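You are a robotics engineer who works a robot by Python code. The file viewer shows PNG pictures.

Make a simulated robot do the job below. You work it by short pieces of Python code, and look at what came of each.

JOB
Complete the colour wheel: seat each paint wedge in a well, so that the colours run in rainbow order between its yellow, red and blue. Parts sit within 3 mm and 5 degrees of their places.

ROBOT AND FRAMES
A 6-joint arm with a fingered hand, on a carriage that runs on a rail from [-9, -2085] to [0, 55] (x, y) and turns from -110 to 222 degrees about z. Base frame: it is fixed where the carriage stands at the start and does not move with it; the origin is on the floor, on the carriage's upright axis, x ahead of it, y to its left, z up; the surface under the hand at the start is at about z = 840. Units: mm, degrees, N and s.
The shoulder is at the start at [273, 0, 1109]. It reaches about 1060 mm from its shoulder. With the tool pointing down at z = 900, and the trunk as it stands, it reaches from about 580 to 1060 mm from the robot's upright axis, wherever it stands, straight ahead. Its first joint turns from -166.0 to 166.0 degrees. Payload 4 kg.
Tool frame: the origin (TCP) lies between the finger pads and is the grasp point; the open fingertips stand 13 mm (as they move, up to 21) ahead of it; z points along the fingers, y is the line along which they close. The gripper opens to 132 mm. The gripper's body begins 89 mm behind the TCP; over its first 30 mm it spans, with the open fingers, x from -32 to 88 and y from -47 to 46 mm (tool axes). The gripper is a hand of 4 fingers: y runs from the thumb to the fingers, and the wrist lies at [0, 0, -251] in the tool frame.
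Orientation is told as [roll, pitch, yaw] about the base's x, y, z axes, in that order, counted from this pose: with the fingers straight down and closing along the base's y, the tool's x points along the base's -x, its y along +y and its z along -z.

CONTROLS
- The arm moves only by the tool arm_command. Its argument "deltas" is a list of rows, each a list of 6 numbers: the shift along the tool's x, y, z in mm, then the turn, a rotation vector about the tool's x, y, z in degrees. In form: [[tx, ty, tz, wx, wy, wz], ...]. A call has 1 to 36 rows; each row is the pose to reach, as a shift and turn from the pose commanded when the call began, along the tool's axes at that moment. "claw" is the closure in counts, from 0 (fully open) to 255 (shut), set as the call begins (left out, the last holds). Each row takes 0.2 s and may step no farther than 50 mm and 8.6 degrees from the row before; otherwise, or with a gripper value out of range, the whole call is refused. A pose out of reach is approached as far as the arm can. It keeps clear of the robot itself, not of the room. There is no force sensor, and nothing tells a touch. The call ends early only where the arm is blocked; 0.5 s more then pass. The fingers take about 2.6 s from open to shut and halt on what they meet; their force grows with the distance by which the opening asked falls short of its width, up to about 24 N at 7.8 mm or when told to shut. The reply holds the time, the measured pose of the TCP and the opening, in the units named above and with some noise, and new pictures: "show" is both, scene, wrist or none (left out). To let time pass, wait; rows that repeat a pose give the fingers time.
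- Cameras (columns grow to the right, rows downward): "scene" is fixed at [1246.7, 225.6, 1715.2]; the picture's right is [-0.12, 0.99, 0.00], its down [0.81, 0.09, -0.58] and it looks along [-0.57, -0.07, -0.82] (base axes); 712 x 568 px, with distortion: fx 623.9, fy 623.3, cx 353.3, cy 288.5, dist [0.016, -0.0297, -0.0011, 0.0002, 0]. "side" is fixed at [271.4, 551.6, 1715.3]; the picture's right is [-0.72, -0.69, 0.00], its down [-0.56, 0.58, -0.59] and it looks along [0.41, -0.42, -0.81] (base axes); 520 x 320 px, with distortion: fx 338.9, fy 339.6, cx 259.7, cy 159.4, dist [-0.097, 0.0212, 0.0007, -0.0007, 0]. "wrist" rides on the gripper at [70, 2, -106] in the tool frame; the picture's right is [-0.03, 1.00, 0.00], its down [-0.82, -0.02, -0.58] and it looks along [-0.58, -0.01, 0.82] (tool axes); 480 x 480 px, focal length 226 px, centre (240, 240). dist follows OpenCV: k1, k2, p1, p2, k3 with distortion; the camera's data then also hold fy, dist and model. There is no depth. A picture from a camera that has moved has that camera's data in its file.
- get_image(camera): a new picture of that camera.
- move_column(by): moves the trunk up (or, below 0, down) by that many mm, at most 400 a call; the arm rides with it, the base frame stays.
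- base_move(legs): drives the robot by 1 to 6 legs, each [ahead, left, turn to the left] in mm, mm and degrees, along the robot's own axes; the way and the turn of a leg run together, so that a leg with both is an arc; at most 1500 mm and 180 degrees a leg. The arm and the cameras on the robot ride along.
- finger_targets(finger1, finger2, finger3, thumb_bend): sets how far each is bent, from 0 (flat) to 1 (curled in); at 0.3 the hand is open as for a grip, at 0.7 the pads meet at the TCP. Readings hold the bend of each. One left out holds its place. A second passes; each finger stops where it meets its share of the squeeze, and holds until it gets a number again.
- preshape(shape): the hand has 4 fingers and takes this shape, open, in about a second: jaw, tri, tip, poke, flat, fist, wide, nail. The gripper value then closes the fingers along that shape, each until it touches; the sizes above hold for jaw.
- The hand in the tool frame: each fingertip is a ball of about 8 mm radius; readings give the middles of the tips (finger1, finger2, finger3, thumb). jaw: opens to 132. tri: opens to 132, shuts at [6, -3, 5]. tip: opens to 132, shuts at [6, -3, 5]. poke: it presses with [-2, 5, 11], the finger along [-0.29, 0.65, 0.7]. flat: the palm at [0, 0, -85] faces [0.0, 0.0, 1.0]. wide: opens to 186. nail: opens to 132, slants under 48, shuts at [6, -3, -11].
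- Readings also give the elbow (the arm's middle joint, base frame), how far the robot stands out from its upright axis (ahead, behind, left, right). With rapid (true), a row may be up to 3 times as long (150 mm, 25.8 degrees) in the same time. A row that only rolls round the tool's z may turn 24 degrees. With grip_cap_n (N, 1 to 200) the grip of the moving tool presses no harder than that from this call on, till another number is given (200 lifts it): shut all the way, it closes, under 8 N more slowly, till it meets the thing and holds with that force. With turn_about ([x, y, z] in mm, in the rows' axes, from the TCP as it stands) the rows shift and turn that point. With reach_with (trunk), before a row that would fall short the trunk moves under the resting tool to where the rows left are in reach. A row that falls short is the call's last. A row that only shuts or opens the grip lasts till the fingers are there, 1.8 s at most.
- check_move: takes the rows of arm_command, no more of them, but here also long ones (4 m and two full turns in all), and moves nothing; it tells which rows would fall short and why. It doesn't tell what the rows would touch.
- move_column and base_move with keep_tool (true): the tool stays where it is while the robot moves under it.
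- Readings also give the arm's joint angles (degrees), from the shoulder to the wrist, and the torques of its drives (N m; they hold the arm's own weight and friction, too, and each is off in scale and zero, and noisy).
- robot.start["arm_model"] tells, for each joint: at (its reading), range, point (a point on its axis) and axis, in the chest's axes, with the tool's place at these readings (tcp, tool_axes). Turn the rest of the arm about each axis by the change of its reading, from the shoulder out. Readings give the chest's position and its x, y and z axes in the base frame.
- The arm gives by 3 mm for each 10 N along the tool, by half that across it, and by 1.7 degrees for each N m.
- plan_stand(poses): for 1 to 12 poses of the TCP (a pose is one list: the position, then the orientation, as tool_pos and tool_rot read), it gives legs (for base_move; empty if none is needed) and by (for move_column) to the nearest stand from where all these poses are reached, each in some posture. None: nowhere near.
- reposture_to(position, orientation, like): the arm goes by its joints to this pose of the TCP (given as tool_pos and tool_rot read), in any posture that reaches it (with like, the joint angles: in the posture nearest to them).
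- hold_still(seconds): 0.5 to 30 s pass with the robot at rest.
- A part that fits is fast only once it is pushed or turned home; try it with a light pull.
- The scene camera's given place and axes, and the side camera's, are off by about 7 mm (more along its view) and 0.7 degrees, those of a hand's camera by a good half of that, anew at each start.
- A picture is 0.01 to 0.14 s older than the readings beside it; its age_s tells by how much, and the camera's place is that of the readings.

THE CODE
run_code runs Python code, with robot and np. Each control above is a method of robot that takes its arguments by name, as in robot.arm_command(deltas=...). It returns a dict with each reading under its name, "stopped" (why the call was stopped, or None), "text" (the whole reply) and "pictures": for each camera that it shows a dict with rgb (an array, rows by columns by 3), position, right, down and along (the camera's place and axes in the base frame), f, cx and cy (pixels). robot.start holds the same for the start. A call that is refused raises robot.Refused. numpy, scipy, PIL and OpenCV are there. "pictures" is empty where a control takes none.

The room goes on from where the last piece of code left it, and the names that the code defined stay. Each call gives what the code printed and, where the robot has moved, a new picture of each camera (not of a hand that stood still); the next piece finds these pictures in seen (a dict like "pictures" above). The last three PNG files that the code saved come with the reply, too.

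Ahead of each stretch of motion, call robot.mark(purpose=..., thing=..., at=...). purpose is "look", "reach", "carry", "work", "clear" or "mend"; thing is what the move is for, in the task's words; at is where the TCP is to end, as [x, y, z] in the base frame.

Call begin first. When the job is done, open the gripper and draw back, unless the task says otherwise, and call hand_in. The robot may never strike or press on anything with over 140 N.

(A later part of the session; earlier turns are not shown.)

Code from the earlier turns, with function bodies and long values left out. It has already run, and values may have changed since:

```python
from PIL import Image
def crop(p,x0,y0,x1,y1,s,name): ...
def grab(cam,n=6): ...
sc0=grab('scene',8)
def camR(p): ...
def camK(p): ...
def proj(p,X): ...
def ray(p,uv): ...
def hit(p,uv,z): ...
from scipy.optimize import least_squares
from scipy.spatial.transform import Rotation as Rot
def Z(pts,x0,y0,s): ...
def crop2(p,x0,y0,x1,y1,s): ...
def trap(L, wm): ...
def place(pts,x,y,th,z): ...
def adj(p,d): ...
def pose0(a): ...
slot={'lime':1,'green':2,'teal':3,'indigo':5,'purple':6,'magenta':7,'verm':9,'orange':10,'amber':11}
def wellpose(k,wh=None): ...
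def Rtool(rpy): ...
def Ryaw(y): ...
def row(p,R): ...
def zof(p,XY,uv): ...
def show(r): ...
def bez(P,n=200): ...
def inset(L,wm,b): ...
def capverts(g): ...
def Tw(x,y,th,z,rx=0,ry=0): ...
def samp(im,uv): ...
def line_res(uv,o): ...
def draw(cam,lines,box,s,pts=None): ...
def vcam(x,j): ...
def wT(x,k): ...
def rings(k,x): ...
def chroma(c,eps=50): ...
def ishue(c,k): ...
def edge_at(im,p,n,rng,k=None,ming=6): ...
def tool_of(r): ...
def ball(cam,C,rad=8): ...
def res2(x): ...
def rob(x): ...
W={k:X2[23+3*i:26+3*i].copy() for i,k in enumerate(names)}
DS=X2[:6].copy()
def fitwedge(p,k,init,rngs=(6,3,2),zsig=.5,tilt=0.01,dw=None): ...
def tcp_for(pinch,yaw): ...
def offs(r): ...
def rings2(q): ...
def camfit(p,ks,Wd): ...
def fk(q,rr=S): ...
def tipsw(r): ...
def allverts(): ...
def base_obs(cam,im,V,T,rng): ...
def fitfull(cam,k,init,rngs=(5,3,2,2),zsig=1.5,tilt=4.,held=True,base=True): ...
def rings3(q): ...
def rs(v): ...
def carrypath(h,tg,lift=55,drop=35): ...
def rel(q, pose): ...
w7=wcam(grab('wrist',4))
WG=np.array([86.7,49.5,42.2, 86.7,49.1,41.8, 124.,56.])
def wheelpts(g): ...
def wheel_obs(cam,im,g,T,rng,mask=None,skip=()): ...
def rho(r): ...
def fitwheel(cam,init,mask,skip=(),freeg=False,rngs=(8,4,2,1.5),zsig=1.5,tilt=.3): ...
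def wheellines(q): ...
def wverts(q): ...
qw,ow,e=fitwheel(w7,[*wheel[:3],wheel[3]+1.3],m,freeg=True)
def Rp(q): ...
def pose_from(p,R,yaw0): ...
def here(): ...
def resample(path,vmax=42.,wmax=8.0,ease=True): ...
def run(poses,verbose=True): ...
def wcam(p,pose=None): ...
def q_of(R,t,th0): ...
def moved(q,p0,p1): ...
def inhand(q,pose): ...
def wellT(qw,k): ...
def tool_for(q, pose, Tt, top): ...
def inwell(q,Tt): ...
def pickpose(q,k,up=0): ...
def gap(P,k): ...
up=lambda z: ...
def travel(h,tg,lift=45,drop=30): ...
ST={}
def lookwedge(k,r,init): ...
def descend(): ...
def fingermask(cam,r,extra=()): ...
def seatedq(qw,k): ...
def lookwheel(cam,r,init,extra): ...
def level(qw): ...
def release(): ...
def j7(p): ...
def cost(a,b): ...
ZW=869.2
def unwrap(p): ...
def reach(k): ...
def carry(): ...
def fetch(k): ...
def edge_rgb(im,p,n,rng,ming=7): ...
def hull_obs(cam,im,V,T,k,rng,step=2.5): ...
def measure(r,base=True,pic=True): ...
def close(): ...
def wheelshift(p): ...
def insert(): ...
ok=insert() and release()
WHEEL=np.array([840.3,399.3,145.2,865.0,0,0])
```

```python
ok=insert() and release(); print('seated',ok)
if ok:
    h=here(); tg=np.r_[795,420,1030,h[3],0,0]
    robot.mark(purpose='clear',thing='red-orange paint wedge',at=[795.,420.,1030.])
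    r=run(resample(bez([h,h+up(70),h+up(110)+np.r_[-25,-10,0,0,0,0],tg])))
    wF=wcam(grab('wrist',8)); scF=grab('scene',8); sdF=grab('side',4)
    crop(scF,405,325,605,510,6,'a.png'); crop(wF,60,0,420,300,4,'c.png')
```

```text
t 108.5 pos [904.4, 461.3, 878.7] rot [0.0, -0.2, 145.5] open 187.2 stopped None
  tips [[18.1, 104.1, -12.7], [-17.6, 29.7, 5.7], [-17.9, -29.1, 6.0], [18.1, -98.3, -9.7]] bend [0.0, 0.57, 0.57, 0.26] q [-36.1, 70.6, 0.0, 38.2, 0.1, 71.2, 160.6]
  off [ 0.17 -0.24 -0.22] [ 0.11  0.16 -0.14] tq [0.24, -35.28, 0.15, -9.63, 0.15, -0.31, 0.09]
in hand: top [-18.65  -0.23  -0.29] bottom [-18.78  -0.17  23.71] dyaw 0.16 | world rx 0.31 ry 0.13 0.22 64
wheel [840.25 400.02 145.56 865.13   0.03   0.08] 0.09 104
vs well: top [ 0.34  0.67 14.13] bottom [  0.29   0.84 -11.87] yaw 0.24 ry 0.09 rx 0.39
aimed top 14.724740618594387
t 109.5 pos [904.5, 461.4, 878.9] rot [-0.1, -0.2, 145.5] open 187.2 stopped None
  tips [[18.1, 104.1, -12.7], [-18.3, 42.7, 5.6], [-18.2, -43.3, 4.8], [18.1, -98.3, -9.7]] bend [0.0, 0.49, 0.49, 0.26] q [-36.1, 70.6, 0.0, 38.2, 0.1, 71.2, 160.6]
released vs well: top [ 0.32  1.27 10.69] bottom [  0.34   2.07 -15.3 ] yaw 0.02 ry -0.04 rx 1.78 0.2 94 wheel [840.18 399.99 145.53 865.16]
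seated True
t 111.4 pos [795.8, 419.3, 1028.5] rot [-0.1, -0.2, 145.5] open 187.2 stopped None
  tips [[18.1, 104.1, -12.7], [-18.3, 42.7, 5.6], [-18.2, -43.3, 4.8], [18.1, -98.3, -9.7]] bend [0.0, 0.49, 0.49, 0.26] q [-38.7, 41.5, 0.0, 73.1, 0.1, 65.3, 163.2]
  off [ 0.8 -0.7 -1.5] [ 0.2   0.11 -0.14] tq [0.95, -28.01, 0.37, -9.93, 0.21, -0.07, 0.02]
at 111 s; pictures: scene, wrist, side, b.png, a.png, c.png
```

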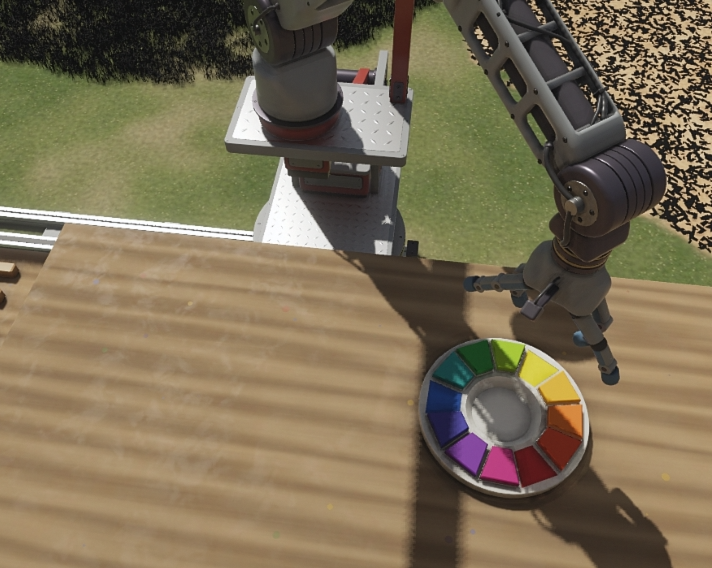

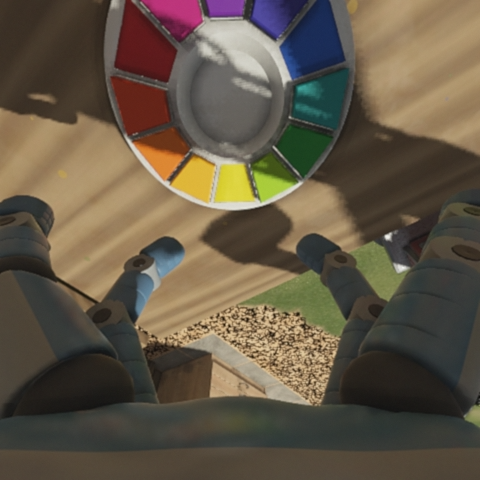

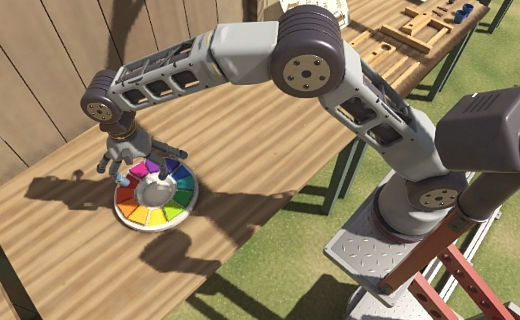

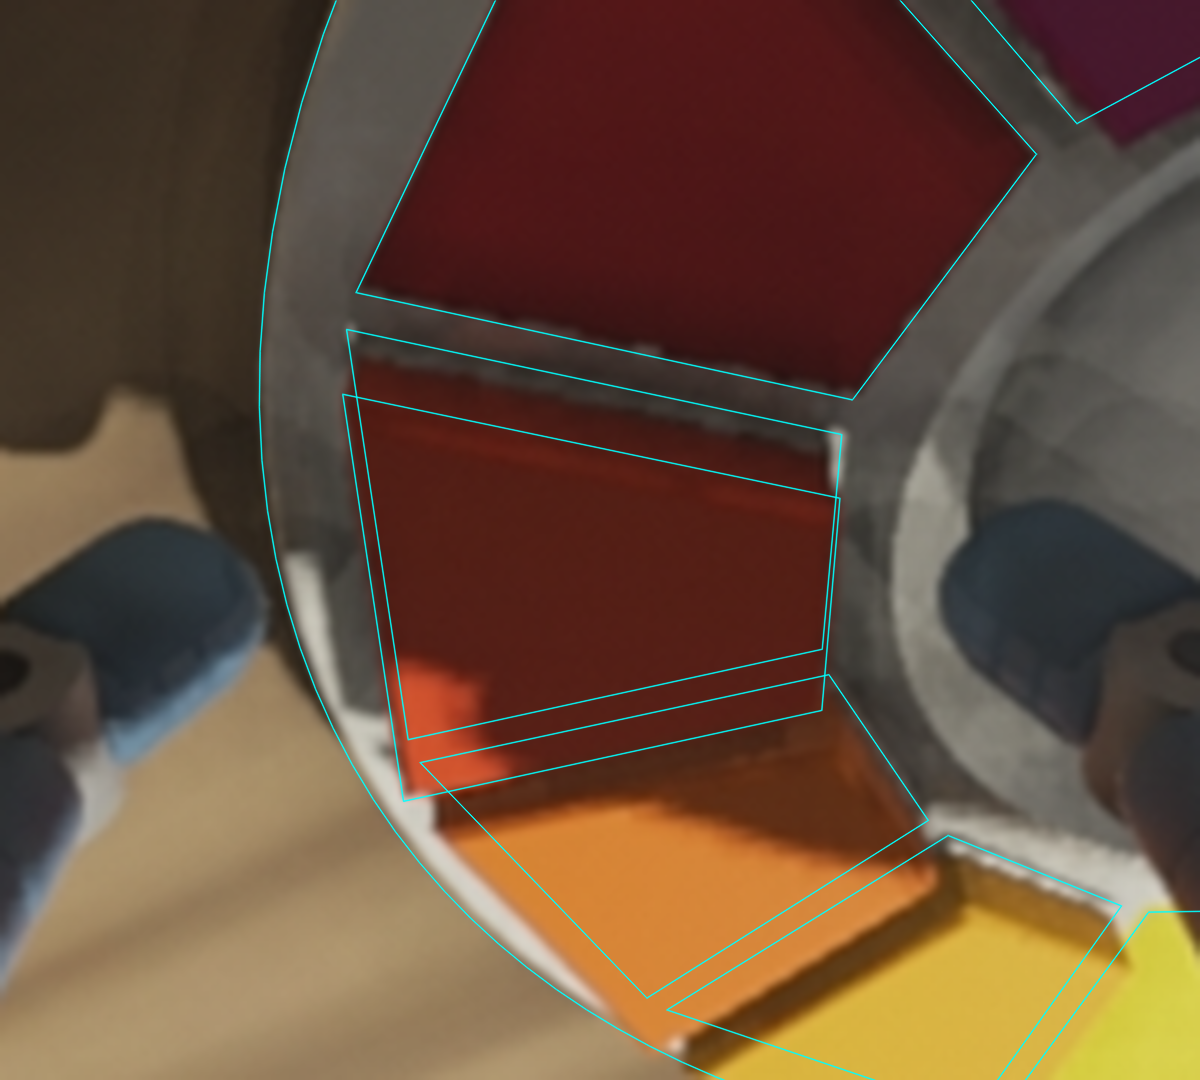

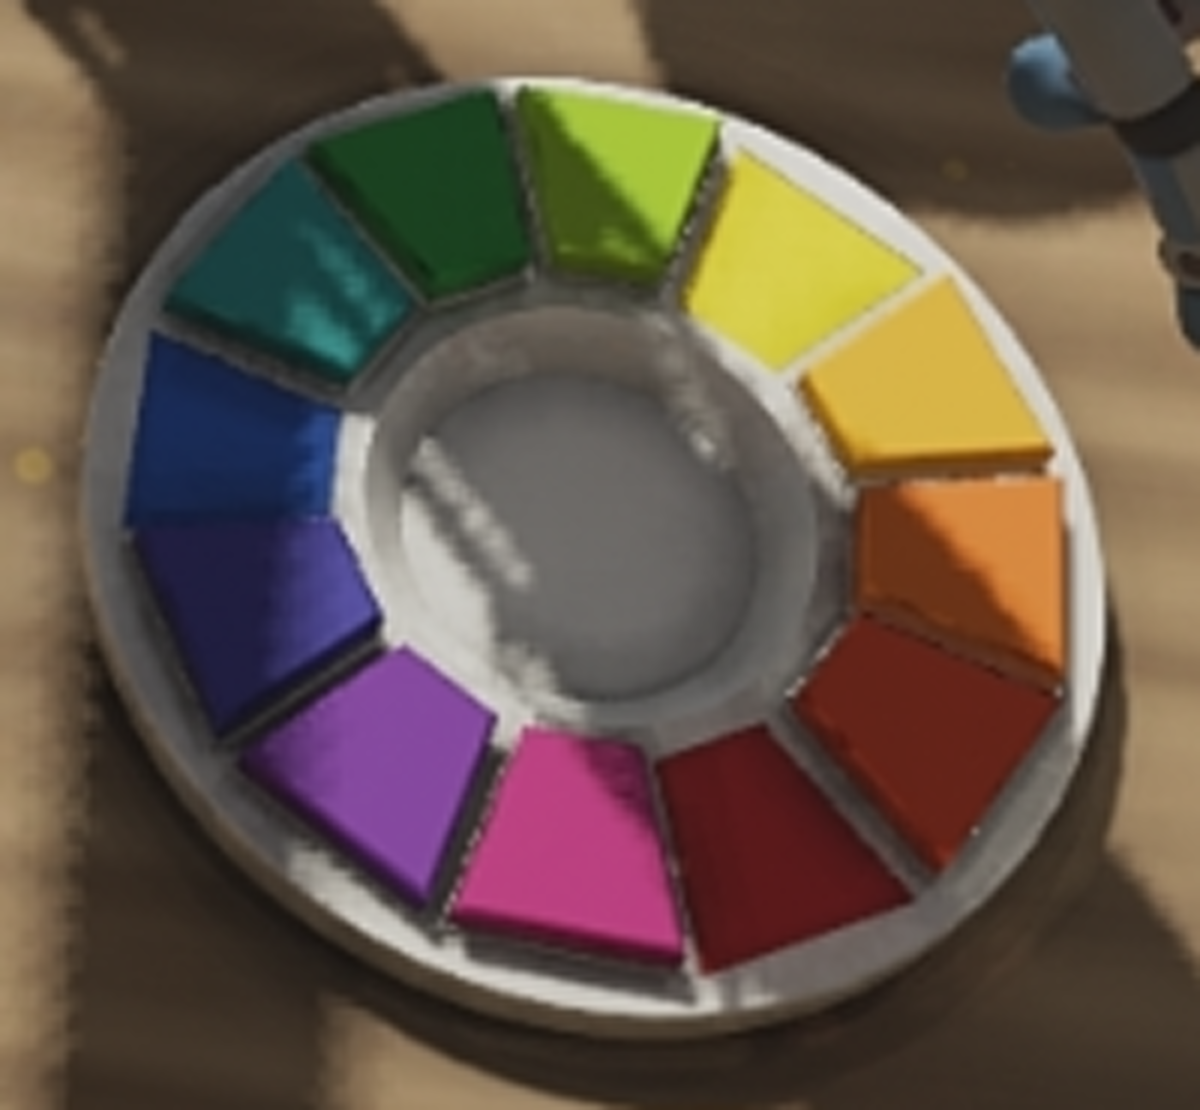

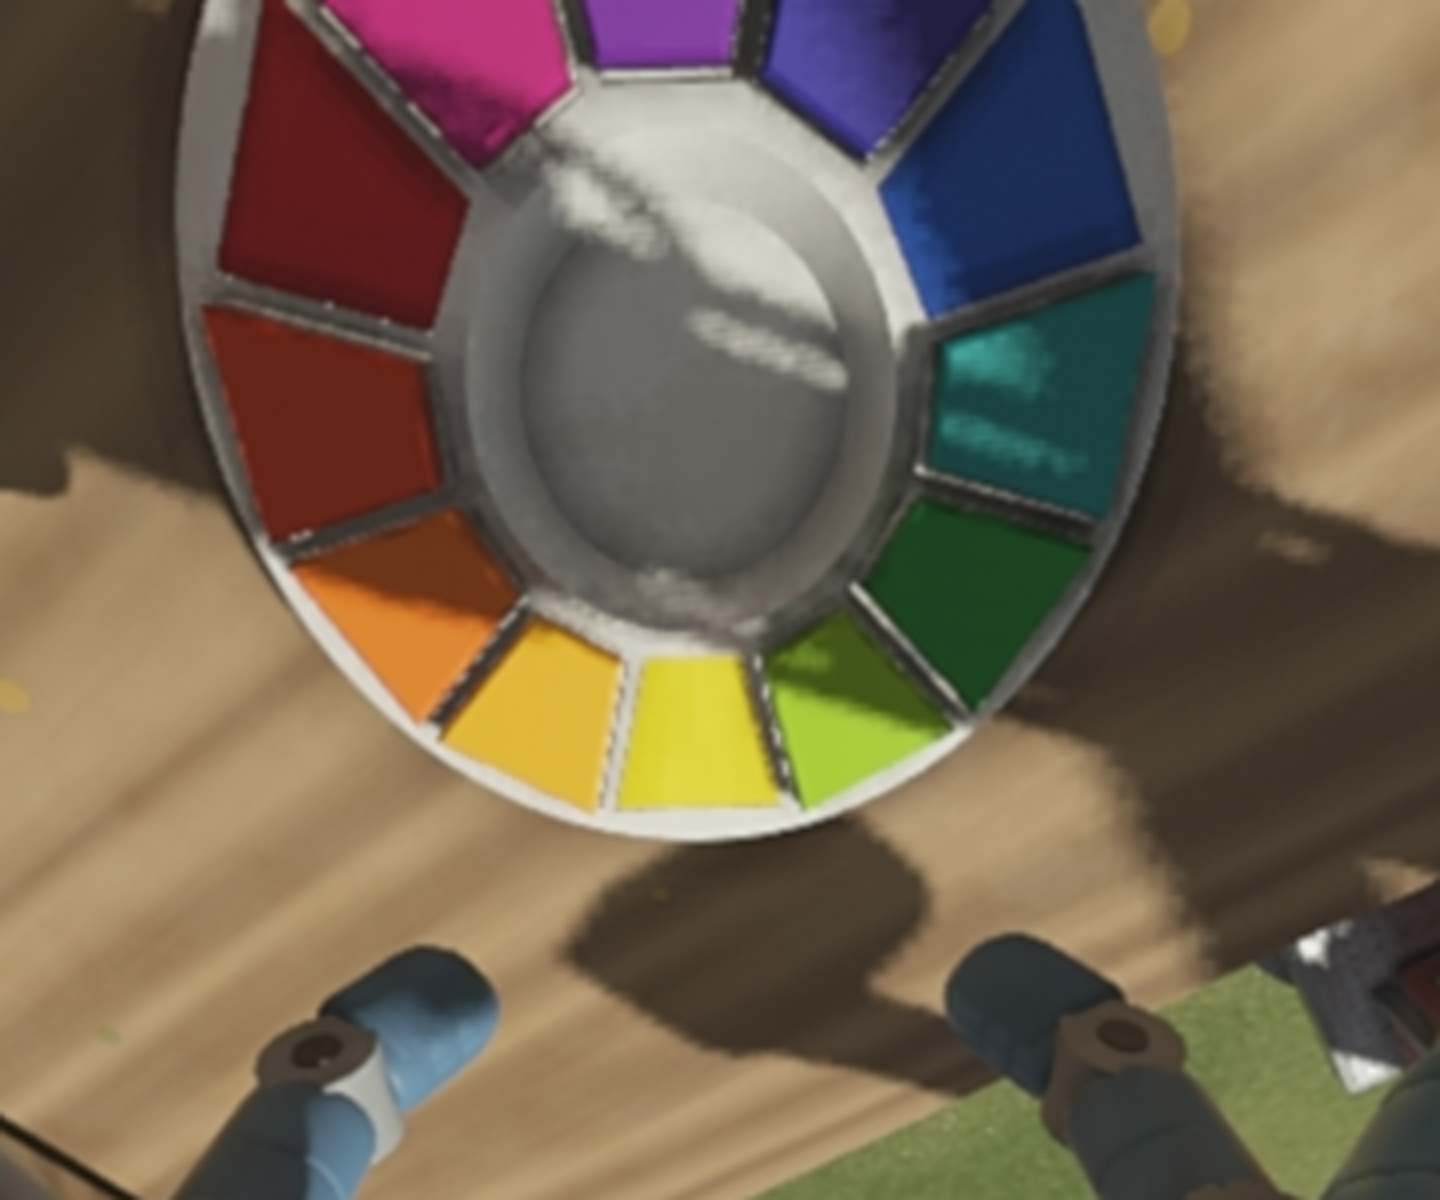

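```python
print('wheel shift',wheelshift(scF))
# well depth from the floor corners seen in the first picture over the wheel
T=Tw(*qw[:6]); V=wheelpts(WG)@T[0].T+T[1]
for idx,uv in ((45,None),): pass
L=[]
for i in (1,2,11):
    L.append(V[4*i:4*i+4]-[0,0,14])
Image.fromarray(draw(w7,L,(0,0,320,170),4)).save('a.png')
qF,ow,e=lookwheel(wF,r,WHEEL,[]); print('wheel',qF[:6],e,len(ow))
for k in slot:
    s=seatedq(qF,k)
    if k in('purple','magenta','indigo'): continue
    q,o,e=fitfull(wF,k,s,base=False,held=False,tilt=.5,zsig=2,rngs=(2,2)); print(k,inwell(q,wellT(qF,k)),round(e,2))
c=adj(scF,DS); im=scF['rgb'].astype(float); q=np.r_[WHEEL[:3],863.]
for rng in (3,2):
    o=wheel_obs(adj(sc0,DS),sc0['rgb'].astype(float),WG,Tw(*q),rng,None,skip=list(slot.values()))
    q[:3]=least_squares(lambda v:rho(line_res(proj(c,wheelpts(WG)@Tw(*v,863.)[0].T+Tw(*v,863.)[1]),o)/.3),q[:3]).x
qS=np.r_[q,0,0]
Image.fromarray(draw(c,[rings3(seatedq(qS,k))[0] for k in slot],(405,325,605,510),6)).save('b.png')
Image.fromarray(draw(wF,[rings3(seatedq(qF,k))[0] for k in slot],(90,0,370,220),5)).save('c.png')
```

```text
wheel shift [ 0.06  0.09 -0.13]
wheel [840.11 399.7  145.44 865.42   0.06   0.02] 0.2102712891306231 195
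lime vs well: top [ 2.24 -0.06  8.09] bottom [  2.17  -0.1  -17.91] yaw 0.14 ry 0.14 rx -0.09 0.23
green vs well: top [ 2.01 -0.57  8.68] bottom [  1.98  -0.6  -17.32] yaw 0.62 ry 0.07 rx -0.08 0.25
teal vs well: top [ 2.45 -0.2   6.75] bottom [  2.42  -0.28 -19.25] yaw -0.08 ry 0.07 rx -0.18 0.22
verm vs well: top [1.67 0.52 9.93] bottom [  1.64   0.52 -16.07] yaw -0.32 ry 0.07 rx -0.01 0.15
orange vs well: top [ 0.47  0.18 10.64] bottom [  0.47   0.24 -15.36] yaw 0.02 ry 0.01 rx 0.13 0.08
amber vs well: top [ 0.5  -0.81 10.73] bottom [  0.51  -0.81 -15.27] yaw 0.03 ry -0.03 rx 0.01 0.18
at 111 s; pictures: a.png, b.png, c.png
```

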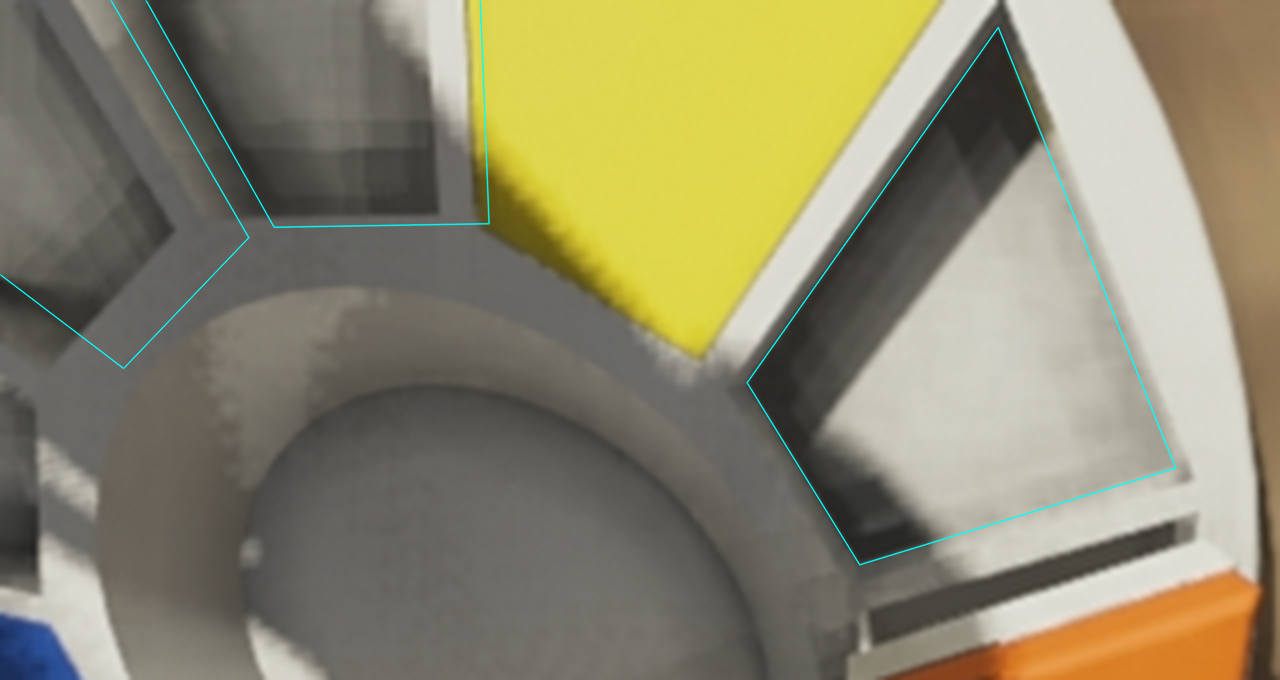

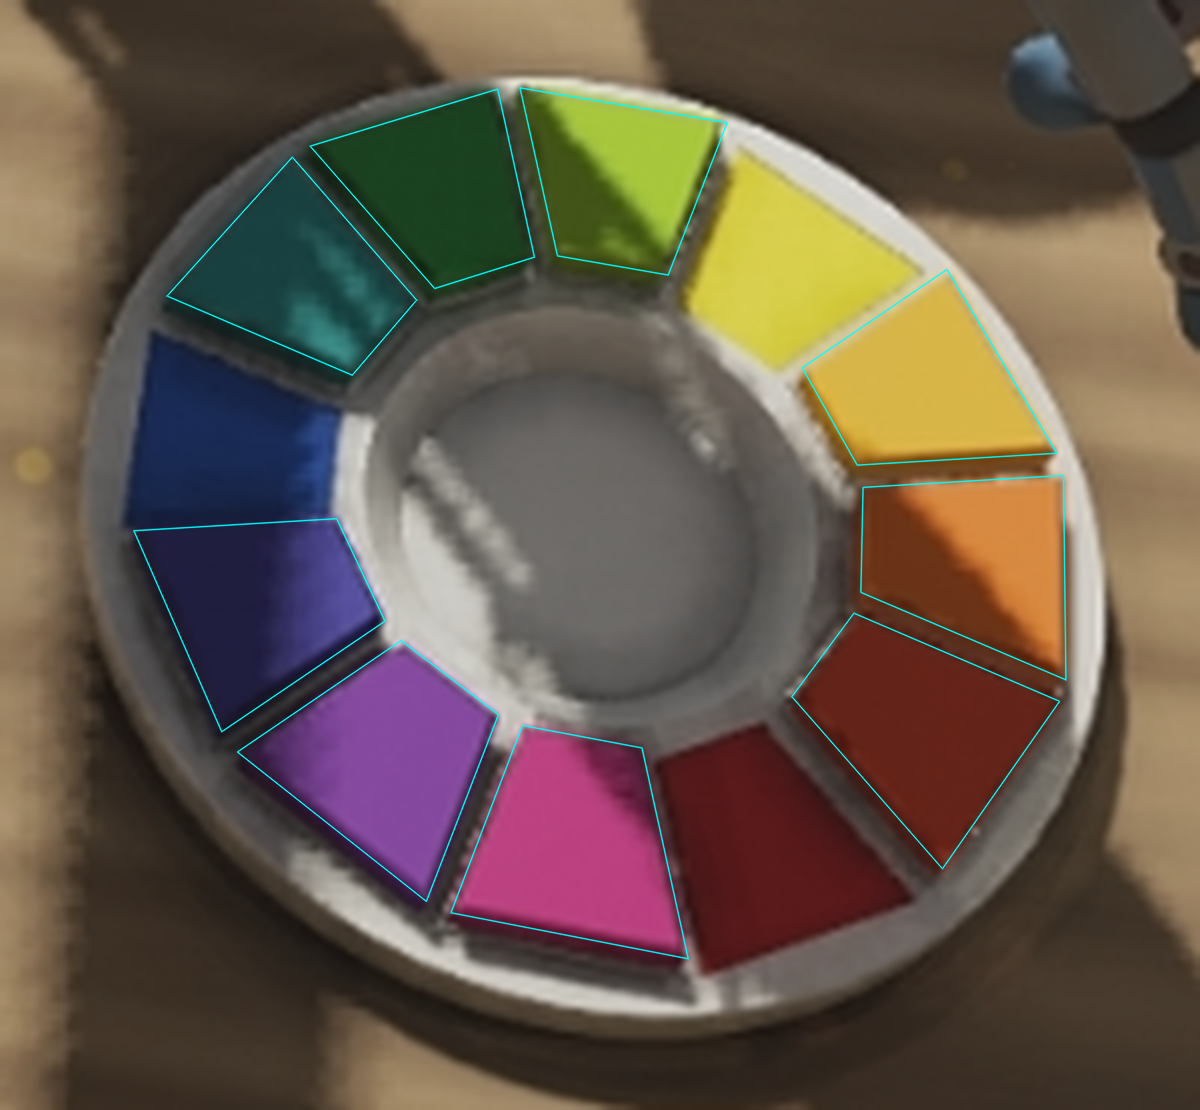

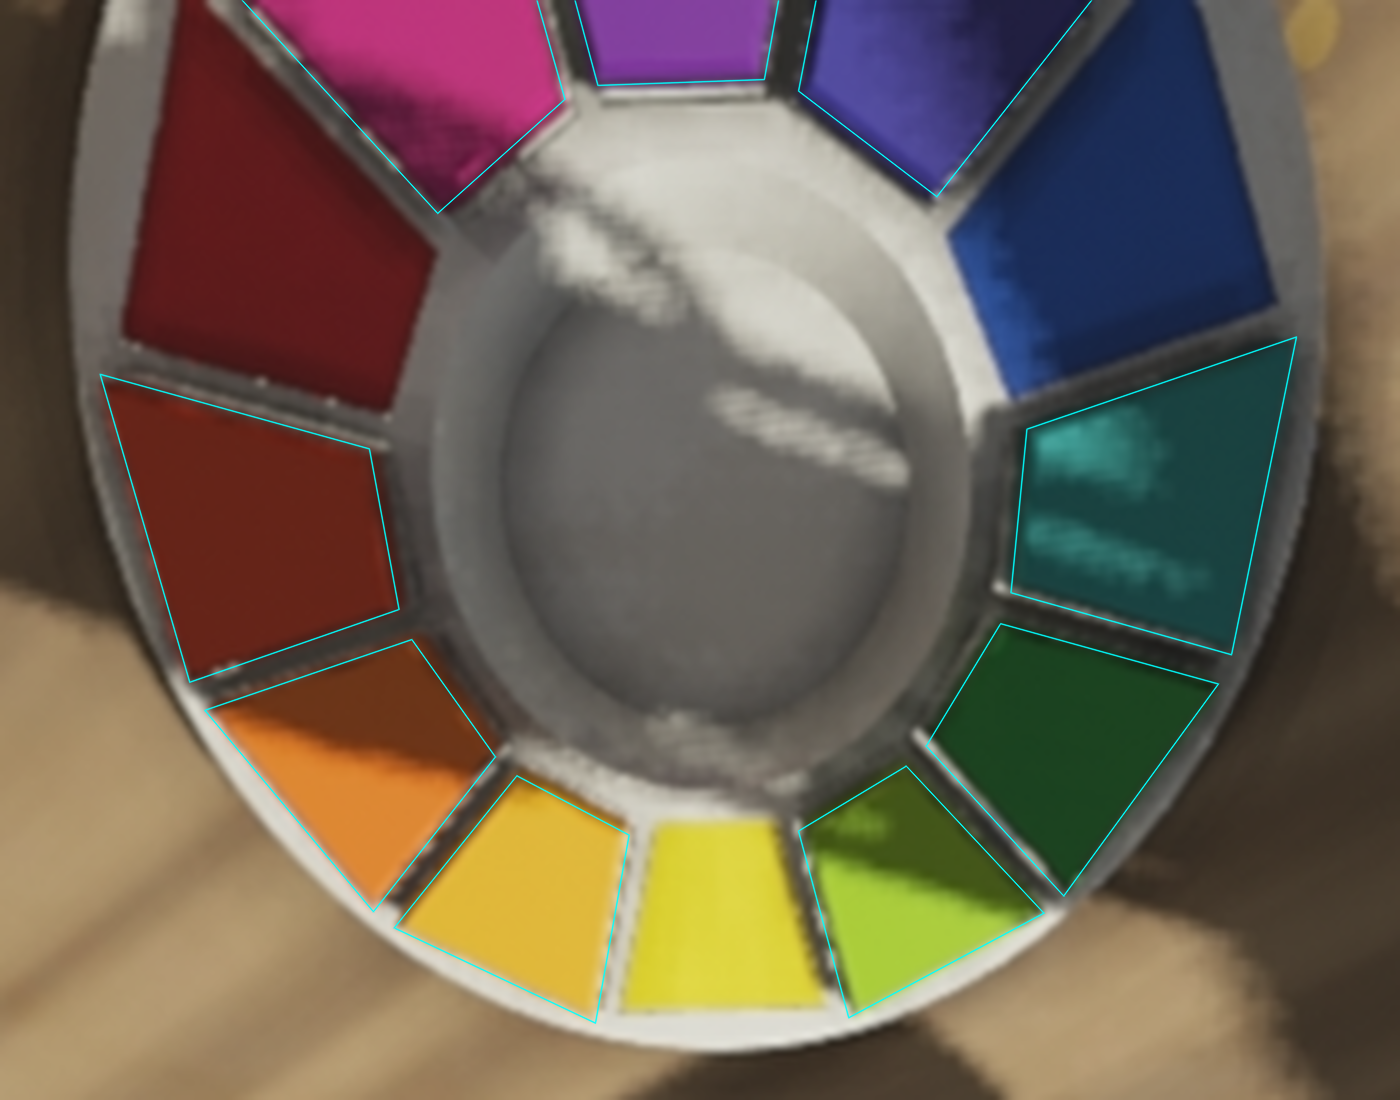

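Request:
hand_in()

```text
Handed in.
```

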